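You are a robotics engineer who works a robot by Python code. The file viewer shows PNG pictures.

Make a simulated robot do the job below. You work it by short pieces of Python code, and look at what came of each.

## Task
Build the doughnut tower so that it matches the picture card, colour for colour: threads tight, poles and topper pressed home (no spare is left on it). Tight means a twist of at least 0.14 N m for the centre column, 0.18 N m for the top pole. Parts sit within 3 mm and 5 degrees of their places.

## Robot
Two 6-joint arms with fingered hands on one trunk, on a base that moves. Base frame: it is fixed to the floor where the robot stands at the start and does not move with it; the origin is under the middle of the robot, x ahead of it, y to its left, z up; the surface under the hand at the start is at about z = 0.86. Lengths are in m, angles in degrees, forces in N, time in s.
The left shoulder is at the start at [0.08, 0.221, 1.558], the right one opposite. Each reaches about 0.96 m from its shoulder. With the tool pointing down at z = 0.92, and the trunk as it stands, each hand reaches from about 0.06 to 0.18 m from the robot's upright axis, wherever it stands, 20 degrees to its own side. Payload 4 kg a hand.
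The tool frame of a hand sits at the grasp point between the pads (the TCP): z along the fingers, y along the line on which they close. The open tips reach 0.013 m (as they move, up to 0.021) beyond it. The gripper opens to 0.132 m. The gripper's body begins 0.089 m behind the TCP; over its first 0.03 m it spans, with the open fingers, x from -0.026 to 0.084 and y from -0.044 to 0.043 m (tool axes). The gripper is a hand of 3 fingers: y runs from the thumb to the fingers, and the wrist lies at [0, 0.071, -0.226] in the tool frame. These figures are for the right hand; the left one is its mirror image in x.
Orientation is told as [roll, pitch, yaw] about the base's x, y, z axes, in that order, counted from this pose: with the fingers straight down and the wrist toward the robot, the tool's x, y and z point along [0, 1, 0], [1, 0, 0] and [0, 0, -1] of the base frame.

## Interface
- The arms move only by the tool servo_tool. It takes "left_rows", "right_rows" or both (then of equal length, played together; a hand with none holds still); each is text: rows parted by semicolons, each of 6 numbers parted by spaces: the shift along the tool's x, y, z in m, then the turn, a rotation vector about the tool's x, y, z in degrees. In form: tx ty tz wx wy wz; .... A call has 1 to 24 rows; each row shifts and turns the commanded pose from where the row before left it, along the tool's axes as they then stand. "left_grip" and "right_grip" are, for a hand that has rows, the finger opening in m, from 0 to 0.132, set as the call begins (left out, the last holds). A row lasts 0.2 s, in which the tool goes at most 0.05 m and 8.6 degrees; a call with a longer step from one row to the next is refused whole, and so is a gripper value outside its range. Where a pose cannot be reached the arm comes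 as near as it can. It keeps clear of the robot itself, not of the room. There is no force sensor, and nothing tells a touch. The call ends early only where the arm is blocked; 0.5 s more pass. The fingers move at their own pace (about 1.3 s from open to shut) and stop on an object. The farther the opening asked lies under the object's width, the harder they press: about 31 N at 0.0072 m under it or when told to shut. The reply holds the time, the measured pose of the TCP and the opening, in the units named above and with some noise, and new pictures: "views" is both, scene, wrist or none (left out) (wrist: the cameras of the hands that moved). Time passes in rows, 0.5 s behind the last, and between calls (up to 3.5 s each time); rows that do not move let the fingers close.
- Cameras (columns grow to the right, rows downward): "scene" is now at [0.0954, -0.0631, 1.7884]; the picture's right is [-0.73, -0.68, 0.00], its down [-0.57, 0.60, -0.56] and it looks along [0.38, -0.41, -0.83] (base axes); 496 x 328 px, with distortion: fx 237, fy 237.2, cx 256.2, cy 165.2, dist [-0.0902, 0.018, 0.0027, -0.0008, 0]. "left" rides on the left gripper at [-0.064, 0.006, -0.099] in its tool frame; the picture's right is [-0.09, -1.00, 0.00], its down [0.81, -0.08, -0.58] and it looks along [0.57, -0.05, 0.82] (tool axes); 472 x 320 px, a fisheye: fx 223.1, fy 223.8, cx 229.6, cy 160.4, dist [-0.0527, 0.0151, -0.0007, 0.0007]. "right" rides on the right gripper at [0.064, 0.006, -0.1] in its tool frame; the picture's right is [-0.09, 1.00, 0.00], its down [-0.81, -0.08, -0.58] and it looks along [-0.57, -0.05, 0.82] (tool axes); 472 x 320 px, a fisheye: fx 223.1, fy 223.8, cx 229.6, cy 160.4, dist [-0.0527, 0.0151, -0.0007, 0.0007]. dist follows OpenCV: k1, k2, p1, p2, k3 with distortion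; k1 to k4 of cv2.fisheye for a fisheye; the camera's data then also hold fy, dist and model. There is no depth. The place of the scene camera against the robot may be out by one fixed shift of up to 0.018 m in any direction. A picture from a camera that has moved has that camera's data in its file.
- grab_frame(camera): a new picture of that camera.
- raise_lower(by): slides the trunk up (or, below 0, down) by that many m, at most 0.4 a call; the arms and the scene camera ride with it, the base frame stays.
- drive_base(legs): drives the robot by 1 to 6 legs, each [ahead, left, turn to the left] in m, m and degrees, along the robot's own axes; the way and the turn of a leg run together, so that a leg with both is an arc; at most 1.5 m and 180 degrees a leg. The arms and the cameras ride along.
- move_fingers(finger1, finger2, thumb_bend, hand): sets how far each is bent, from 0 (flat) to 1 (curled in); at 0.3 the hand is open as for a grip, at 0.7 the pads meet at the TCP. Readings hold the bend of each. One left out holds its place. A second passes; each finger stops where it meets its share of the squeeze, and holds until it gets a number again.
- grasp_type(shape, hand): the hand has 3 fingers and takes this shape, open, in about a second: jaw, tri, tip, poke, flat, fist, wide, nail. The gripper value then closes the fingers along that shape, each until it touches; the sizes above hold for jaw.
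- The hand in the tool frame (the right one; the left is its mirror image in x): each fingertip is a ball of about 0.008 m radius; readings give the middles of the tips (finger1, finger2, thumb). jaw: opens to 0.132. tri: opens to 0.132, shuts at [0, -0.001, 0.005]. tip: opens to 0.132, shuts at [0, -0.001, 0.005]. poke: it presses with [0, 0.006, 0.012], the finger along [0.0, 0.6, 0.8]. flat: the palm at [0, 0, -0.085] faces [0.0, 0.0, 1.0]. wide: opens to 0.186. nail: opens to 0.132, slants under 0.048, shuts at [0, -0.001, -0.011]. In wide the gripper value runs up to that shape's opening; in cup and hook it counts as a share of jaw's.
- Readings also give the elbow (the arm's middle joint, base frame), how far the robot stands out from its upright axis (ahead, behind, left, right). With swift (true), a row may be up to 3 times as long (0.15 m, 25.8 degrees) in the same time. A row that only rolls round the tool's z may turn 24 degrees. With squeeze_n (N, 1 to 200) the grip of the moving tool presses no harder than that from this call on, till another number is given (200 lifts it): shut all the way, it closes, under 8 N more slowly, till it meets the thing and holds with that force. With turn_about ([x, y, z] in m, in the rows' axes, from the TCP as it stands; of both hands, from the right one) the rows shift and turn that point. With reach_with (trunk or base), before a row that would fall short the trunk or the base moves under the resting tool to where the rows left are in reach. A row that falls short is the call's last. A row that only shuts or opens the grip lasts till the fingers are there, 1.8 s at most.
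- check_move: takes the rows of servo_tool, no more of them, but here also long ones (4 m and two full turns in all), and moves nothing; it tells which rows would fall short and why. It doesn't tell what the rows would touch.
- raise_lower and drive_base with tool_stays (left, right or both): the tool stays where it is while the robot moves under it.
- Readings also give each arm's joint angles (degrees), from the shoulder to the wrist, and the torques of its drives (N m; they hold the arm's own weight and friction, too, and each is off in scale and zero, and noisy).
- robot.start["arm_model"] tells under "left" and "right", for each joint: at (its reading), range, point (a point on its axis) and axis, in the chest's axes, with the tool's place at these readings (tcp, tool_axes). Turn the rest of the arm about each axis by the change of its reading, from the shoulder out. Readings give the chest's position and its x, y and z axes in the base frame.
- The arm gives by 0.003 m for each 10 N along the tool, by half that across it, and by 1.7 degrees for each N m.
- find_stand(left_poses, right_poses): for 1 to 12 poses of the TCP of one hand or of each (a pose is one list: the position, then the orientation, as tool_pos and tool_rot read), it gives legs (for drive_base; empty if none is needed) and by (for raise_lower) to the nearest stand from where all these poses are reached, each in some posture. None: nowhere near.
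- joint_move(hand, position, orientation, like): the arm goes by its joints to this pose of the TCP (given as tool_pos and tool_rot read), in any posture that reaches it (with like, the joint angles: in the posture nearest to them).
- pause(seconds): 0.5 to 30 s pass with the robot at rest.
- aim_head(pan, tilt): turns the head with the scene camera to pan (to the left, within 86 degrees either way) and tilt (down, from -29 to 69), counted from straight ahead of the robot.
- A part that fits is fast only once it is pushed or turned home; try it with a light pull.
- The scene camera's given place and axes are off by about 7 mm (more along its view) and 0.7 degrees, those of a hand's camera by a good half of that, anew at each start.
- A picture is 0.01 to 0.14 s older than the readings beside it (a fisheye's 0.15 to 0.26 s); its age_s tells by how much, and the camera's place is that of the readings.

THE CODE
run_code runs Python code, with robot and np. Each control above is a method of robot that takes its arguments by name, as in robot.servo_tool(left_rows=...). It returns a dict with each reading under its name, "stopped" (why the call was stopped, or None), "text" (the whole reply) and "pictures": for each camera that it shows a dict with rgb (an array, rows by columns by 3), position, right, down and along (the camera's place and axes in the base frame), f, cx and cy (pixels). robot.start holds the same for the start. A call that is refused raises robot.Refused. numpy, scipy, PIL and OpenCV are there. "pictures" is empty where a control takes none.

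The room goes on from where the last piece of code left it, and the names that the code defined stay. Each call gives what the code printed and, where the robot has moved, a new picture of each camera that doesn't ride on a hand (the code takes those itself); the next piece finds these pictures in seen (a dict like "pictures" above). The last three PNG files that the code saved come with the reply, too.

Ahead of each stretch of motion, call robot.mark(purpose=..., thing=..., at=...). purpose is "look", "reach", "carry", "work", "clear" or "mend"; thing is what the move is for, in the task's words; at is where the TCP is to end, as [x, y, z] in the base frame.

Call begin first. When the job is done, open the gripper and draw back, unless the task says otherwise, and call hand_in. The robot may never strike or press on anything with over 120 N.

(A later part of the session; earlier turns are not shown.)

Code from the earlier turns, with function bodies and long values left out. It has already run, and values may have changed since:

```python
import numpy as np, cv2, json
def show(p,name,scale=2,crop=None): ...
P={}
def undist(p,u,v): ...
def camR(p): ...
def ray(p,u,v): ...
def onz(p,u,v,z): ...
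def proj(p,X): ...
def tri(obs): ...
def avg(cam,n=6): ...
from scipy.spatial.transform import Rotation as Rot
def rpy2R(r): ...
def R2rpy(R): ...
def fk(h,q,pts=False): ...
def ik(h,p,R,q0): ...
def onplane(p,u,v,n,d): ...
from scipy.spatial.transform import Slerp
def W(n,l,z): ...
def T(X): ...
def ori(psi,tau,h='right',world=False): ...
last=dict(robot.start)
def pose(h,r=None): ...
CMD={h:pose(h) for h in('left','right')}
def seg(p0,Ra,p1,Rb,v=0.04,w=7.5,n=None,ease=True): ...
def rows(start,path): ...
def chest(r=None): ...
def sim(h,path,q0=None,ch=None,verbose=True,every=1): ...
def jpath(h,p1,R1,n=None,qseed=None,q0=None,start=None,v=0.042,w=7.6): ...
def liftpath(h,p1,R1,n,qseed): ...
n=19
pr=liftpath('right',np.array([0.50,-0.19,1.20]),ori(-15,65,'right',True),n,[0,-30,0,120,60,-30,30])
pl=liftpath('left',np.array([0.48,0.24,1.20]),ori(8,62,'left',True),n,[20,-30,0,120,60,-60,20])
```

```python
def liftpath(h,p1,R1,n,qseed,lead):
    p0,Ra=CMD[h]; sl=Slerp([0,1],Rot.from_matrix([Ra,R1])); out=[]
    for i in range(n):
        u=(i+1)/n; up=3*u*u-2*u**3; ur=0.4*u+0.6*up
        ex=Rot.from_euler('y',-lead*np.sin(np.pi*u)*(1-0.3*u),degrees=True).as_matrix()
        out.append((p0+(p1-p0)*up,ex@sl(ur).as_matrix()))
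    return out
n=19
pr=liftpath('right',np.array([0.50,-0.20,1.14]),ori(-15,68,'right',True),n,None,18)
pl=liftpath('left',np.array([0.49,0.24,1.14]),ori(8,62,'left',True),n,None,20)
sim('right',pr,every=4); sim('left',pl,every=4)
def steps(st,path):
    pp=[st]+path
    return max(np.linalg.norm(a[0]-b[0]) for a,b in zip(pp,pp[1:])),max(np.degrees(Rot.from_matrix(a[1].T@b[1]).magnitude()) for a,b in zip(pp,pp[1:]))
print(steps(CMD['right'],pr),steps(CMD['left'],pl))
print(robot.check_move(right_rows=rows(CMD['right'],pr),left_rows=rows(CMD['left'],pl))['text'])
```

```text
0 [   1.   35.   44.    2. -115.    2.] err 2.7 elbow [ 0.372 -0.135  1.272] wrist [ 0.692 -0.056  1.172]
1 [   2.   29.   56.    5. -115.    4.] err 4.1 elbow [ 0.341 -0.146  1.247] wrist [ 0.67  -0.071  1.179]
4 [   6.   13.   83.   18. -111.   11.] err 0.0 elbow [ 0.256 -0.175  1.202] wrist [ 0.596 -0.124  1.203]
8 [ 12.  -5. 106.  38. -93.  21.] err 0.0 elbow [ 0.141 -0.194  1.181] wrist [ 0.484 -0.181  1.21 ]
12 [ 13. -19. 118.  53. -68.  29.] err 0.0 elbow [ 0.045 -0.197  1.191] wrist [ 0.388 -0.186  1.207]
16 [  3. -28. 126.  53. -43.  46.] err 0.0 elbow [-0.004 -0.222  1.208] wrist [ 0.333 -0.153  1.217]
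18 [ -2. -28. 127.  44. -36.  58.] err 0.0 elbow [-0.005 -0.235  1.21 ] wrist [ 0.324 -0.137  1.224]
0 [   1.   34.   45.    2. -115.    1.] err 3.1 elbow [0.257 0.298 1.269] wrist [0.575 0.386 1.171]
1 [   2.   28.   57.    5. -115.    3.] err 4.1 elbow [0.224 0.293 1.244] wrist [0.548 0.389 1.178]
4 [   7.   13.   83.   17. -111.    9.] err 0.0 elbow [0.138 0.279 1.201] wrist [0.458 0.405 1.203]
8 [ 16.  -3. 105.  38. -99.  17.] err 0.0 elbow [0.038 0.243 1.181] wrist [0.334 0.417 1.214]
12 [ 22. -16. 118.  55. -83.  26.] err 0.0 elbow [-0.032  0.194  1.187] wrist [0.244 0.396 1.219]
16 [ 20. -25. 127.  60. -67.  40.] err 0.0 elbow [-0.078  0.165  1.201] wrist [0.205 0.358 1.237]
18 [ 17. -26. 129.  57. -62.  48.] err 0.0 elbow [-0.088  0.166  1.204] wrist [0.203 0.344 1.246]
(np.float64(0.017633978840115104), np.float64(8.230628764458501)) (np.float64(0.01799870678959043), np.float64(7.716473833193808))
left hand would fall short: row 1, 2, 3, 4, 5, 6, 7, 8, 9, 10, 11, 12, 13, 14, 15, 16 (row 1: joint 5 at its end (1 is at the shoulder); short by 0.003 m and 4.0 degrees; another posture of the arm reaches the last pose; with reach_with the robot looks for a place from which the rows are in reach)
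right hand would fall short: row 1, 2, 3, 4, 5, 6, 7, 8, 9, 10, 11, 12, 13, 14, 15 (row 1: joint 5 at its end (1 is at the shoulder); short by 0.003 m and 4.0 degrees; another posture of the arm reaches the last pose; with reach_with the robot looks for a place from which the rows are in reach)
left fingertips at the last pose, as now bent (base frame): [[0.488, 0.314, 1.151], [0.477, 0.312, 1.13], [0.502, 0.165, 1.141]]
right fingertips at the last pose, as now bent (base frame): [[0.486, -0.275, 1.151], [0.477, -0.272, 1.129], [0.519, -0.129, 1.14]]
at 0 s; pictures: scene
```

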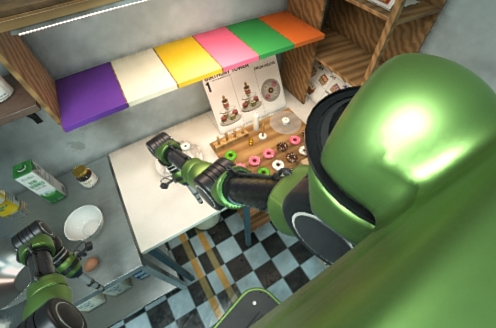

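```python
def jlift(h,p1,R1,n,qseed,pw):
    cp,cR=chest(); q0=np.array(last[h+'_joint angles'],float)
    q1,e=ik(h,cR.T@(p1-cp),cR.T@R1,qseed); assert e<1
    p0,Ra=CMD[h]; pf,Rf=fk(h,q0); dp=p0-(cR@pf+cp); dR=Rot.from_matrix(Ra@(cR@Rf).T).as_rotvec(); out=[]
    for i in range(1,n+1):
        u=i/n; u=0.6*u+0.4*(3*u*u-2*u**3); uu=np.full(7,u); uu[1]=u**pw; uu[3]=1-(1-u)**1.15
        p,R=fk(h,q0+(q1-q0)*uu)
        out.append((cR@p+cp+dp*(1-u),Rot.from_rotvec(dR*(1-u)).as_matrix()@cR@R))
    return out
n=20
pr=jlift('right',np.array([0.50,-0.20,1.14]),ori(-15,68,'right',True),n,[0,-30,0,120,60,-30,30],1.15)
pl=jlift('left',np.array([0.49,0.24,1.14]),ori(8,62,'left',True),n,[20,-30,0,120,60,-60,20],1.15)
for a,b in zip(pr,pl): print(T(a[0]),T(a[0]-0.075*a[1][:,1]),T(a[0]+0.075*a[1][:,1]),'|',b[0],b[0]-0.075*b[1][:,1])
sim('right',pr,every=4); sim('left',pl,every=4)
print(steps(CMD['right'],pr),steps(CMD['left'],pl))
print(robot.check_move(right_rows=rows(CMD['right'],pr),left_rows=rows(CMD['left'],pl))['text'])
```

```text
[ 0.6528 -0.0546  0.9428] [ 0.5799 -0.071   0.9368] [ 0.7257 -0.0383  0.9488] | [0.6142 0.2218 0.9435] [0.5394 0.2188 0.9383]
[ 0.6661 -0.0469  0.9426] [ 0.5934 -0.0602  0.9301] [ 0.7389 -0.0337  0.9551] | [0.6262 0.2219 0.945 ] [0.5523 0.2153 0.9344]
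[ 0.6782 -0.039   0.9431] [ 0.6063 -0.0483  0.9239] [ 0.7501 -0.0297  0.9623] | [0.637  0.2224 0.947 ] [0.5645 0.2115 0.9309]
[ 0.6886 -0.0312  0.945 ] [ 0.6184 -0.0357  0.9191] [ 0.7589 -0.0267  0.9708] | [0.646  0.2231 0.9499] [0.5759 0.2074 0.9285]
[ 0.6968 -0.0238  0.9488] [ 0.6291 -0.0227  0.9166] [ 0.7646 -0.025   0.9809] | [0.6529 0.2242 0.9543] [0.5859 0.2032 0.9279]
[ 0.7022 -0.0174  0.9549] [ 0.6378 -0.0098  0.9172] [ 0.7666 -0.025   0.9926] | [0.6571 0.2256 0.9605] [0.5942 0.1989 0.9297]
[ 0.7045 -0.0121  0.9634] [0.6442 0.0026 0.9212] [ 0.7647 -0.0268  1.0056] | [0.6584 0.2273 0.9687] [0.6003 0.1946 0.9343]
[ 0.7033 -0.0083  0.9744] [0.6478 0.0139 0.929 ] [ 0.7587 -0.0306  1.0197] | [0.6565 0.2292 0.9789] [0.6039 0.1905 0.9419]
[ 0.6985 -0.0063  0.9875] [0.6484 0.0237 0.9405] [ 0.7486 -0.0364  1.0346] | [0.6513 0.2312 0.9909] [0.6049 0.1865 0.9526]
[ 0.6904 -0.0062  1.0026] [0.646  0.0315 0.9554] [ 0.7348 -0.044   1.0498] | [0.643  0.2332 1.0047] [0.603  0.1828 0.9662]
[ 0.6791 -0.008   1.019 ] [0.6405 0.0372 0.9733] [ 0.7178 -0.0532  1.0647] | [0.6319 0.2351 1.0198] [0.5984 0.1795 0.9824]
[ 0.6653 -0.0115  1.0364] [0.6324 0.0406 0.9936] [ 0.6981 -0.0636  1.0792] | [0.6182 0.2369 1.036 ] [0.5914 0.1764 1.0007]
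[ 0.6494 -0.0166  1.0541] [0.622  0.0416 1.0155] [ 0.6767 -0.0748  1.0927] | [0.6027 0.2383 1.0528] [0.5822 0.1737 1.0206]
[ 0.6321 -0.023   1.0716] [0.61   0.0404 1.0382] [ 0.6541 -0.0864  1.1051] | [0.5858 0.2394 1.0696] [0.5713 0.1714 1.0414]
[ 0.6141 -0.0303  1.0884] [0.5969 0.0373 1.0607] [ 0.6313 -0.0979  1.116 ] | [0.5682 0.2402 1.0859] [0.5593 0.1696 1.0623]
[ 0.5961 -0.0382  1.1038] [0.5833 0.0325 1.0822] [ 0.6088 -0.1089  1.1253] | [0.5506 0.2406 1.1013] [0.5467 0.1681 1.0826]
[ 0.5786 -0.0463  1.1173] [0.5699 0.0266 1.1019] [ 0.5873 -0.1191  1.1327] | [0.5336 0.2408 1.1151] [0.534  0.167  1.1015]
[ 0.5623 -0.0542  1.1285] [0.5571 0.02   1.1189] [ 0.5674 -0.1284  1.1381] | [0.5175 0.2407 1.1268] [0.5219 0.1663 1.1181]
[ 0.5474 -0.0617  1.1366] [0.5453 0.0132 1.1322] [ 0.5494 -0.1365  1.141 ] | [0.5029 0.2404 1.1357] [0.5106 0.1659 1.1316]
[ 0.5341 -0.0684  1.14  ] [0.5348 0.0066 1.14  ] [ 0.5335 -0.1434  1.14  ] | [0.49 0.24 1.14] [0.5004 0.1657 1.14  ]
0 [  -0.   39.   37.    2. -112.    2.] err 0.0 elbow [ 0.391 -0.126  1.291] wrist [ 0.704 -0.044  1.173]
4 [ -1.  28.  57.   9. -98.  12.] err 0.0 elbow [ 0.338 -0.139  1.246] wrist [ 0.664 -0.051  1.181]
8 [ -1.  13.  80.  20. -80.  26.] err 0.0 elbow [ 0.251 -0.161  1.201] wrist [ 0.582 -0.07   1.183]
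12 [ -1.  -4. 102.  30. -62.  40.] err 0.0 elbow [ 0.145 -0.19   1.181] wrist [ 0.476 -0.096  1.194]
16 [ -2. -20. 120.  39. -45.  52.] err 0.0 elbow [ 0.047 -0.219  1.191] wrist [ 0.377 -0.123  1.214]
19 [ -2. -28. 127.  44. -36.  58.] err 0.0 elbow [-0.005 -0.235  1.21 ] wrist [ 0.324 -0.137  1.224]
0 [   1.   39.   38.    2. -113.    1.] err 0.0 elbow [0.277 0.303 1.288] wrist [0.59  0.388 1.174]
4 [   4.   28.   58.   12. -104.   10.] err 0.0 elbow [0.224 0.3   1.245] wrist [0.546 0.406 1.188]
8 [  8.  14.  82.  25. -92.  21.] err 0.0 elbow [0.14  0.281 1.202] wrist [0.459 0.41  1.197]
12 [ 12.  -3. 104.  39. -79.  32.] err 0.0 elbow [0.042 0.243 1.181] wrist [0.35  0.393 1.213]
16 [ 15. -18. 122.  50. -68.  42.] err 0.0 elbow [-0.044  0.196  1.189] wrist [0.253 0.364 1.235]
19 [ 17. -26. 129.  57. -62.  48.] err 0.0 elbow [-0.088  0.166  1.204] wrist [0.203 0.344 1.246]
(np.float64(0.025622287759960567), np.float64(7.572555097603605)) (np.float64(0.02401108728140913), np.float64(6.8887697261403895))
every row is in reach
left fingertips at the last pose, as now bent (base frame): [[0.488, 0.314, 1.151], [0.477, 0.312, 1.13], [0.502, 0.165, 1.141]]
right fingertips at the last pose, as now bent (base frame): [[0.486, -0.275, 1.151], [0.477, -0.272, 1.129], [0.519, -0.129, 1.14]]
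at 0 s; pictures: scene
```

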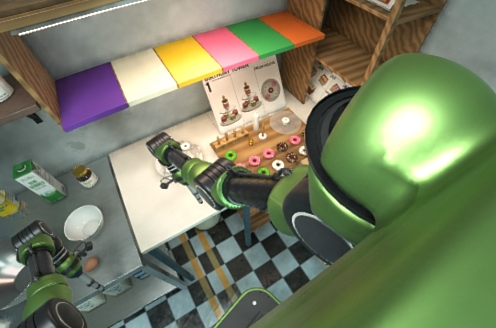

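```python
def upd(r):
    global last
    last={k:v for k,v in r.items() if k!='pictures'}
    if r.get('stopped'): print('STOPPED',r['stopped'])
    return r
def psitau(R,h='right'):
    y=T(R[:,1]); z=T(R[:,2]); psi=np.degrees(np.arctan2(y[0],-y[1])) if h=='right' else np.degrees(np.arctan2(-y[0],y[1]))
    hd=np.array([np.cos(np.radians(psi)),np.sin(np.radians(psi)),0])
    return psi,np.degrees(np.arctan2(z@hd,-z[2])),np.degrees(np.arcsin(y[2]))
def stat(h='right'):
    p,R=pose(h); pc,Rc=CMD[h]
    print(h,'T',T(p),'psi,tau,roll',np.round(psitau(R,h),1),'err mm',(T(p-pc)*1000).round(1),'deg',np.degrees(T(Rot.from_matrix(R@Rc.T).as_rotvec())).round(2),'gap',last[h+'_finger_gap'],'q',last[h+'_joint angles'],'chest z',last['chest position'][2],'t',last['t'])
robot.mark(purpose='reach',thing='poles on the tray',at=[0.50,-0.20,1.14])
r=upd(robot.servo_tool(right_rows=rows(CMD['right'],pr),left_rows=rows(CMD['left'],pl)))
CMD['right']=pr[-1];CMD['left']=pl[-1]
stat('right');stat('left')
S1=avg('scene',6); R1_=avg('right',4)
show(S1,'a.png',3); show(R1_,'b.png',3)
```

```text
right T [ 0.5305 -0.07    1.1413] psi,tau,roll [-0.4 68.4  0.2] err mm [-3.6 -1.6  1.3] deg [-0.2 -0.4  0.1] gap 0.1317 q [-1.9, -28.9, 0.0, 127.5, 44.7, -35.5, 57.7] chest z 1.5582 t 4.7
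left T [0.4141 0.3534 1.1424] psi,tau,roll [22.5 62.  -0. ] err mm [-0.2 -1.6  2.4] deg [-0.  0.  0.] gap 0.1318 q [16.7, -26.0, 0.0, 129.7, 56.7, -62.0, 48.4] chest z 1.5582 t 4.7
at 5 s; pictures: scene, a.png, b.png
```

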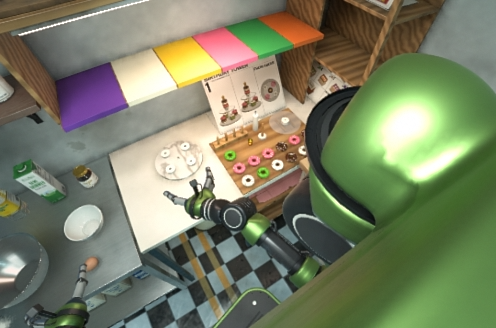

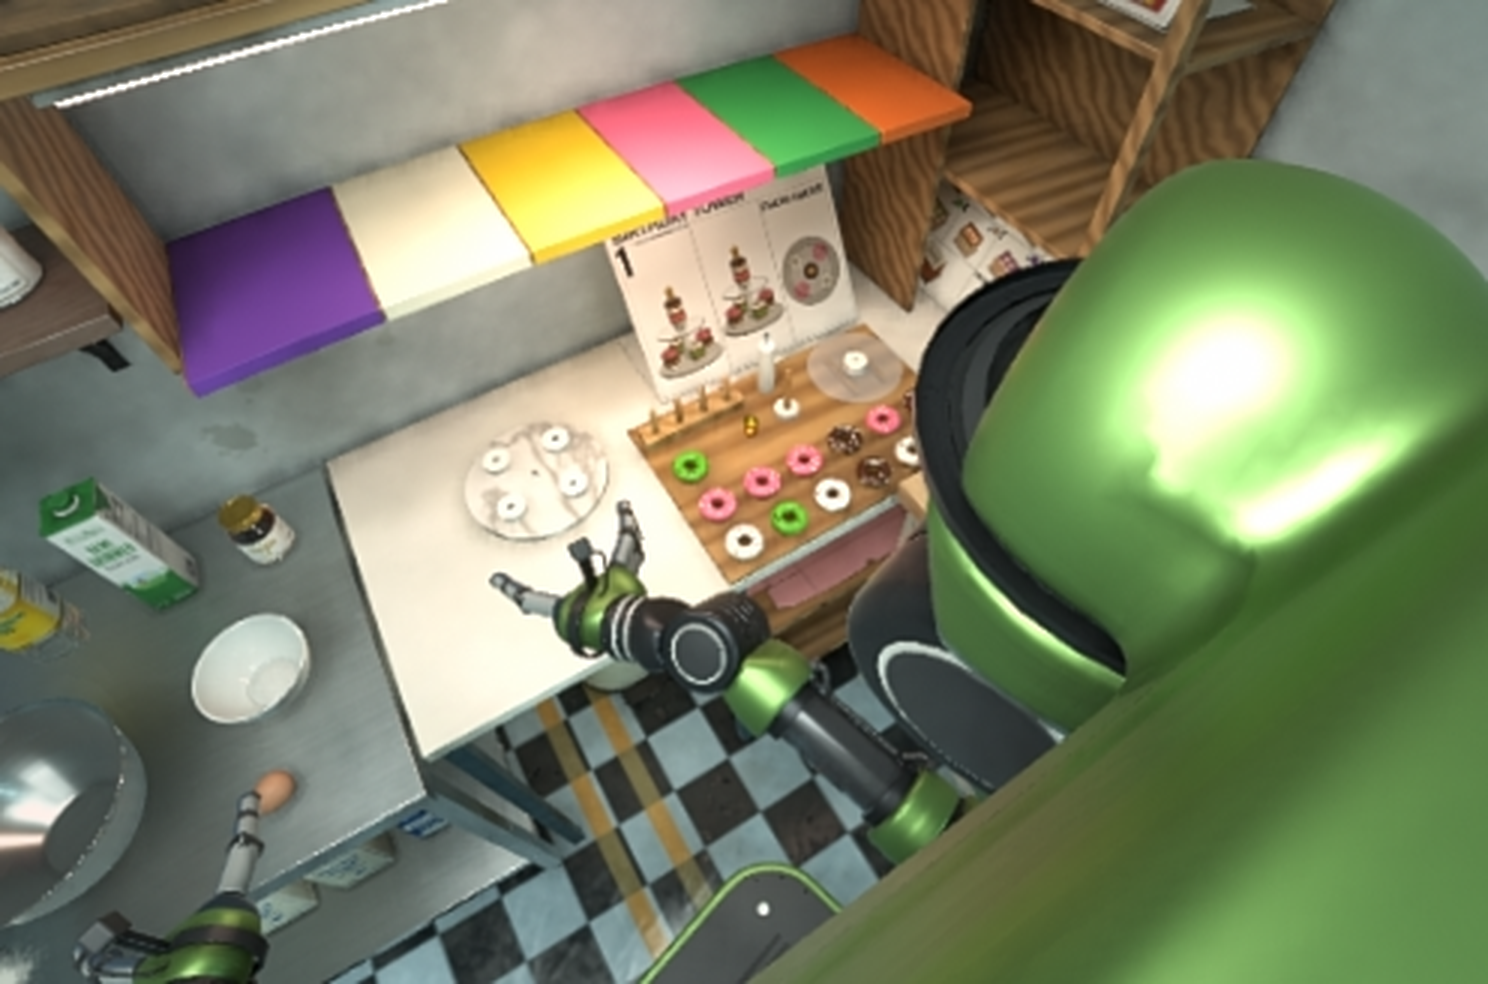

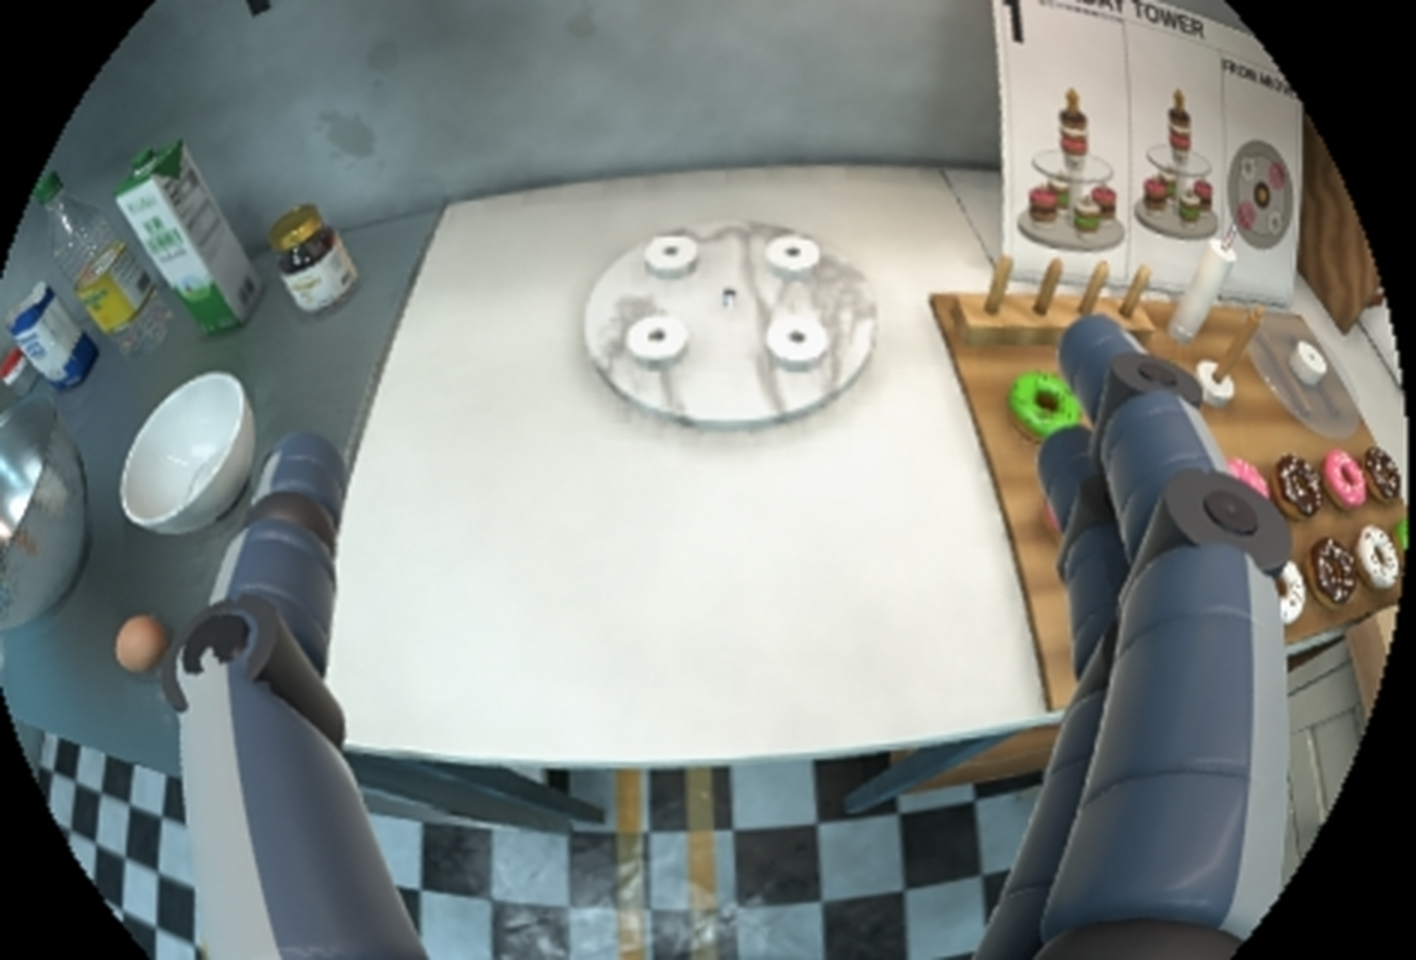

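```python
R0_=P['right']
def arc(dx,dy,th):
    t=np.radians(th)
    if abs(t)<1e-6: return [dx,dy,th]
    V=np.array([[np.sin(t),-(1-np.cos(t))],[1-np.cos(t),np.sin(t)]])/t
    v=np.linalg.solve(V,[dx,dy]); return [float(v[0]),float(v[1]),th]
tg=W(0.19,-0.14,0); leg=arc(tg[0],tg[1],-14.5); print(leg)
robot.mark(purpose='reach',thing='poles on the tray',at=[float(x) for x in W(0.69,-0.34,1.14)])
r=upd(robot.drive_base(legs=[leg])); print(r['text'])
r=upd(robot.aim_head(pan=-15,tilt=50))
CMD={h:pose(h) for h in('left','right')}
S2=avg('scene',6); R2_=avg('right',6); L2_=avg('left',4)
show(S2,'a.png',3); show(R2_,'b.png',3); show(L2_,'c.png',2)
```

```text
[0.1712697653040371, -0.1632939104970068, -14.5]
t: 7.0
left_tool_pos: [0.686, -0.0759, 1.143]
left_tool_rot: [-61.9, -0.1, 83.6]
left_finger_gap: 0.1318
left_shape: jaw
left_bend: [0.3, 0.3, 0.3]
left_fingertips: [[-0.0125, 0.0743, 0.0043], [0.0124, 0.0737, 0.0037], [0.0001, -0.0744, 0.0039]]
left_joint angles: [16.6, -26.0, 0.0, 129.7, 56.7, -62.0, 48.4]
left_joint torques: [-1.2, -1.81, 0.89, 9.01, 0.44, 0.45, 0.03]
left_elbow: [0.1561, 0.0046, 1.204]
right_tool_pos: [0.5833, -0.5027, 1.1398]
right_tool_rot: [68.0, -0.1, -119.3]
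right_finger_gap: 0.1317
right_shape: jaw
right_bend: [0.3, 0.3, 0.3]
right_fingertips: [[0.0127, 0.0737, 0.0047], [-0.012, 0.0732, 0.0055], [-0.0007, -0.0751, 0.0039]]
right_joint angles: [-2.0, -28.9, 0.0, 127.5, 44.5, -35.5, 58.0]
right_joint torques: [-0.42, 0.52, -0.58, 7.05, 0.49, 0.62, -0.08]
right_elbow: [0.0296, -0.3855, 1.2141]
trunk travel left (down, up): [-0.811, 0.029]
robot x, y, heading: [0.1495, -0.184, -14.4]
stands out: [0.533, 0.29, 0.347, 0.297]
chest position: [0.1535, -0.1854, 1.558]
chest axes: [[0.9687, -0.2483, -0.0016], [0.2483, 0.9687, 0.0012], [0.0013, -0.0016, 1.0]]
head pan, tilt: [-46.8, 55.5]
at 8 s; pictures: scene, a.png, b.png, c.png
```

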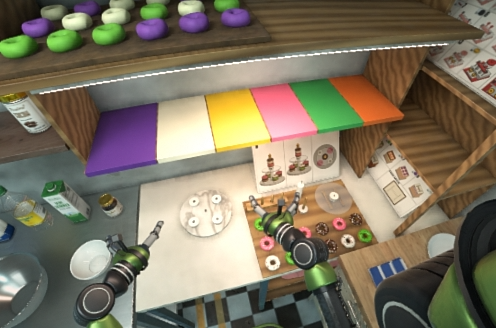

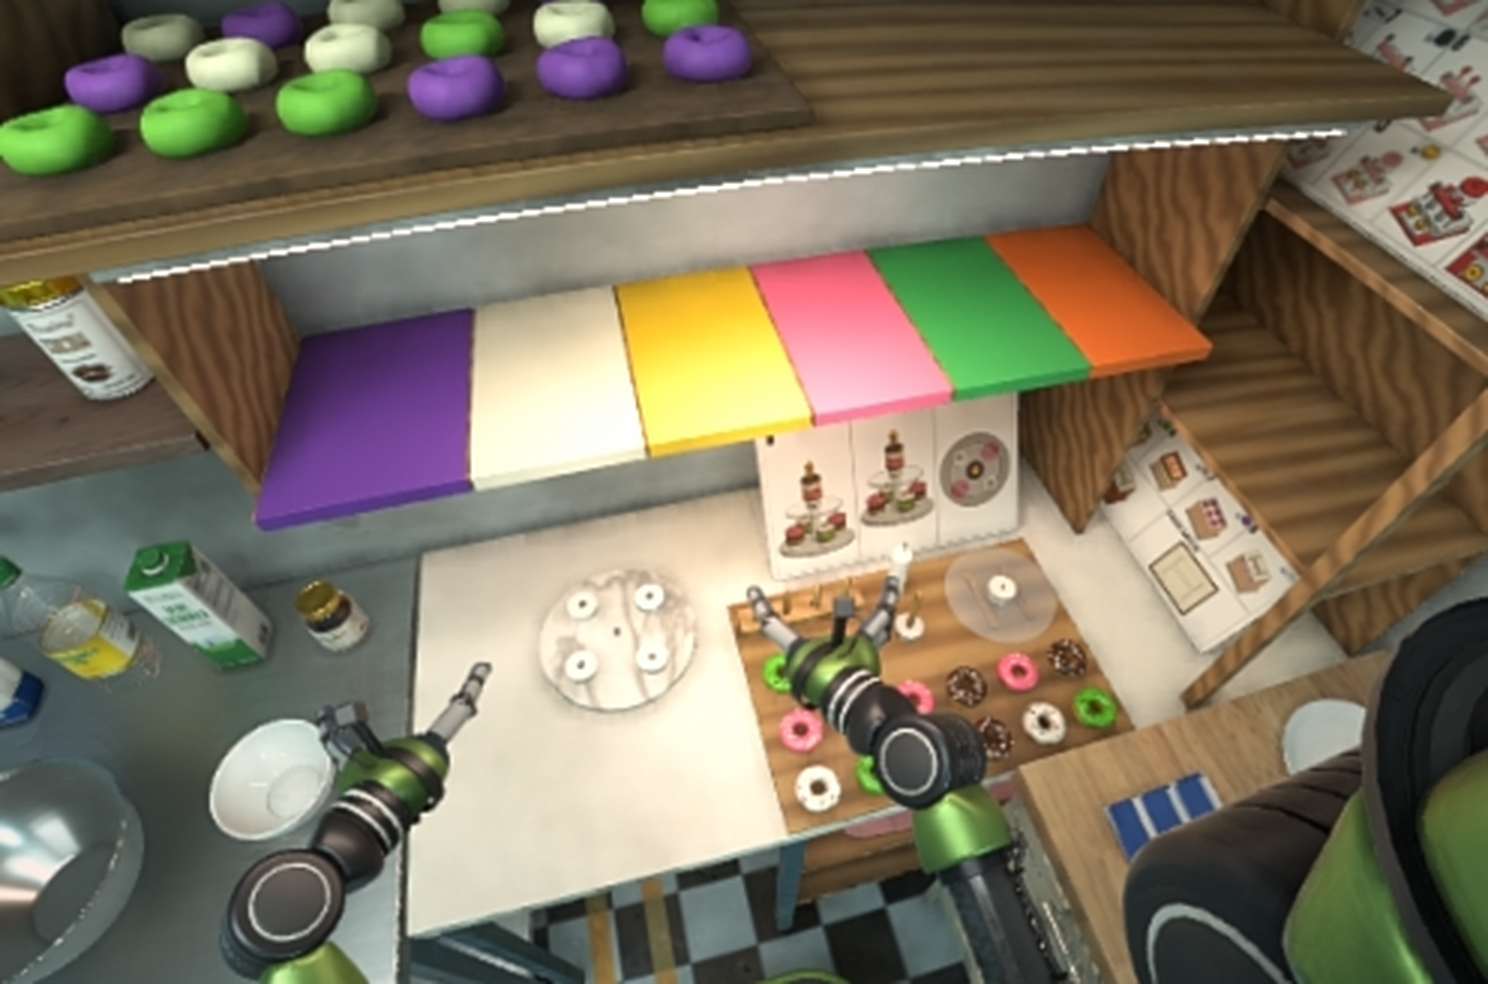

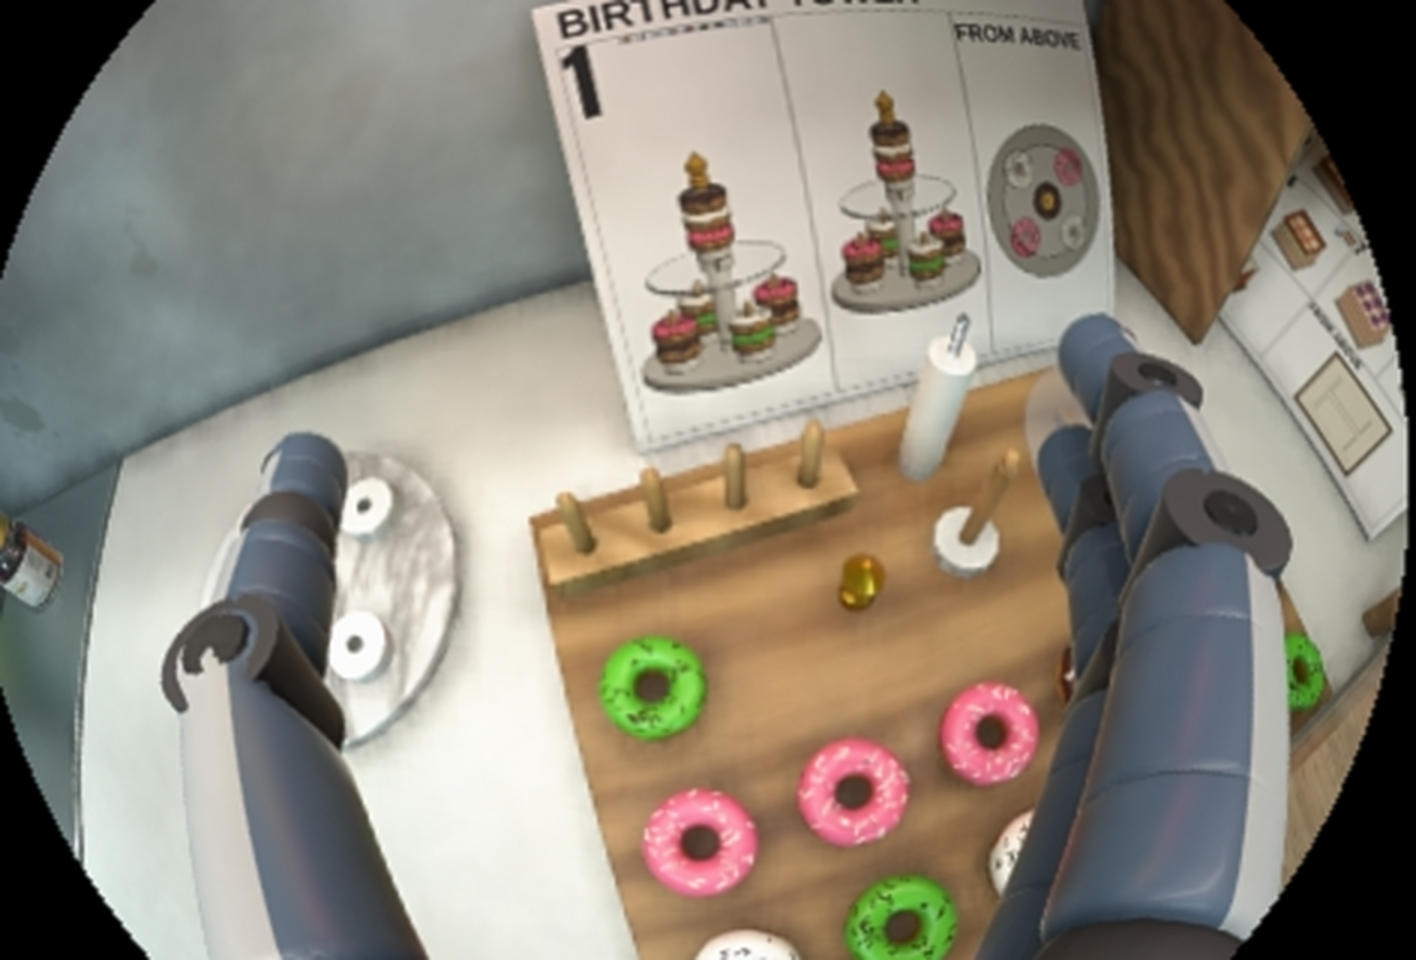

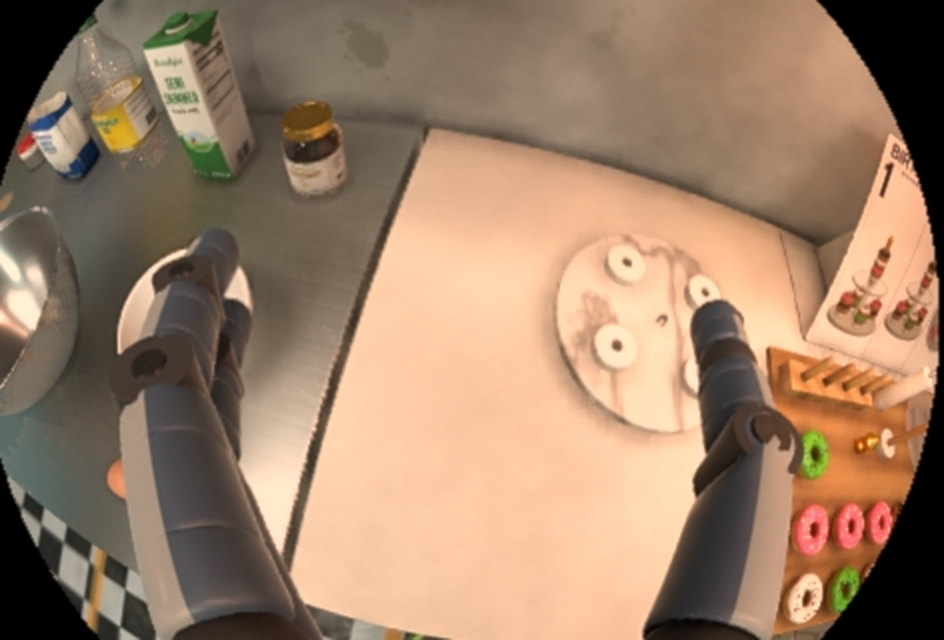

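```python
R2_=avg('right',14)
show(R2_,'a.png',9,(205,20,380,140)); show(R2_,'b.png',8,(170,95,360,215)); show(S2,'c.png',7,(170,170,390,290))
```

```text
at 8 s; pictures: a.png, b.png, c.png
```

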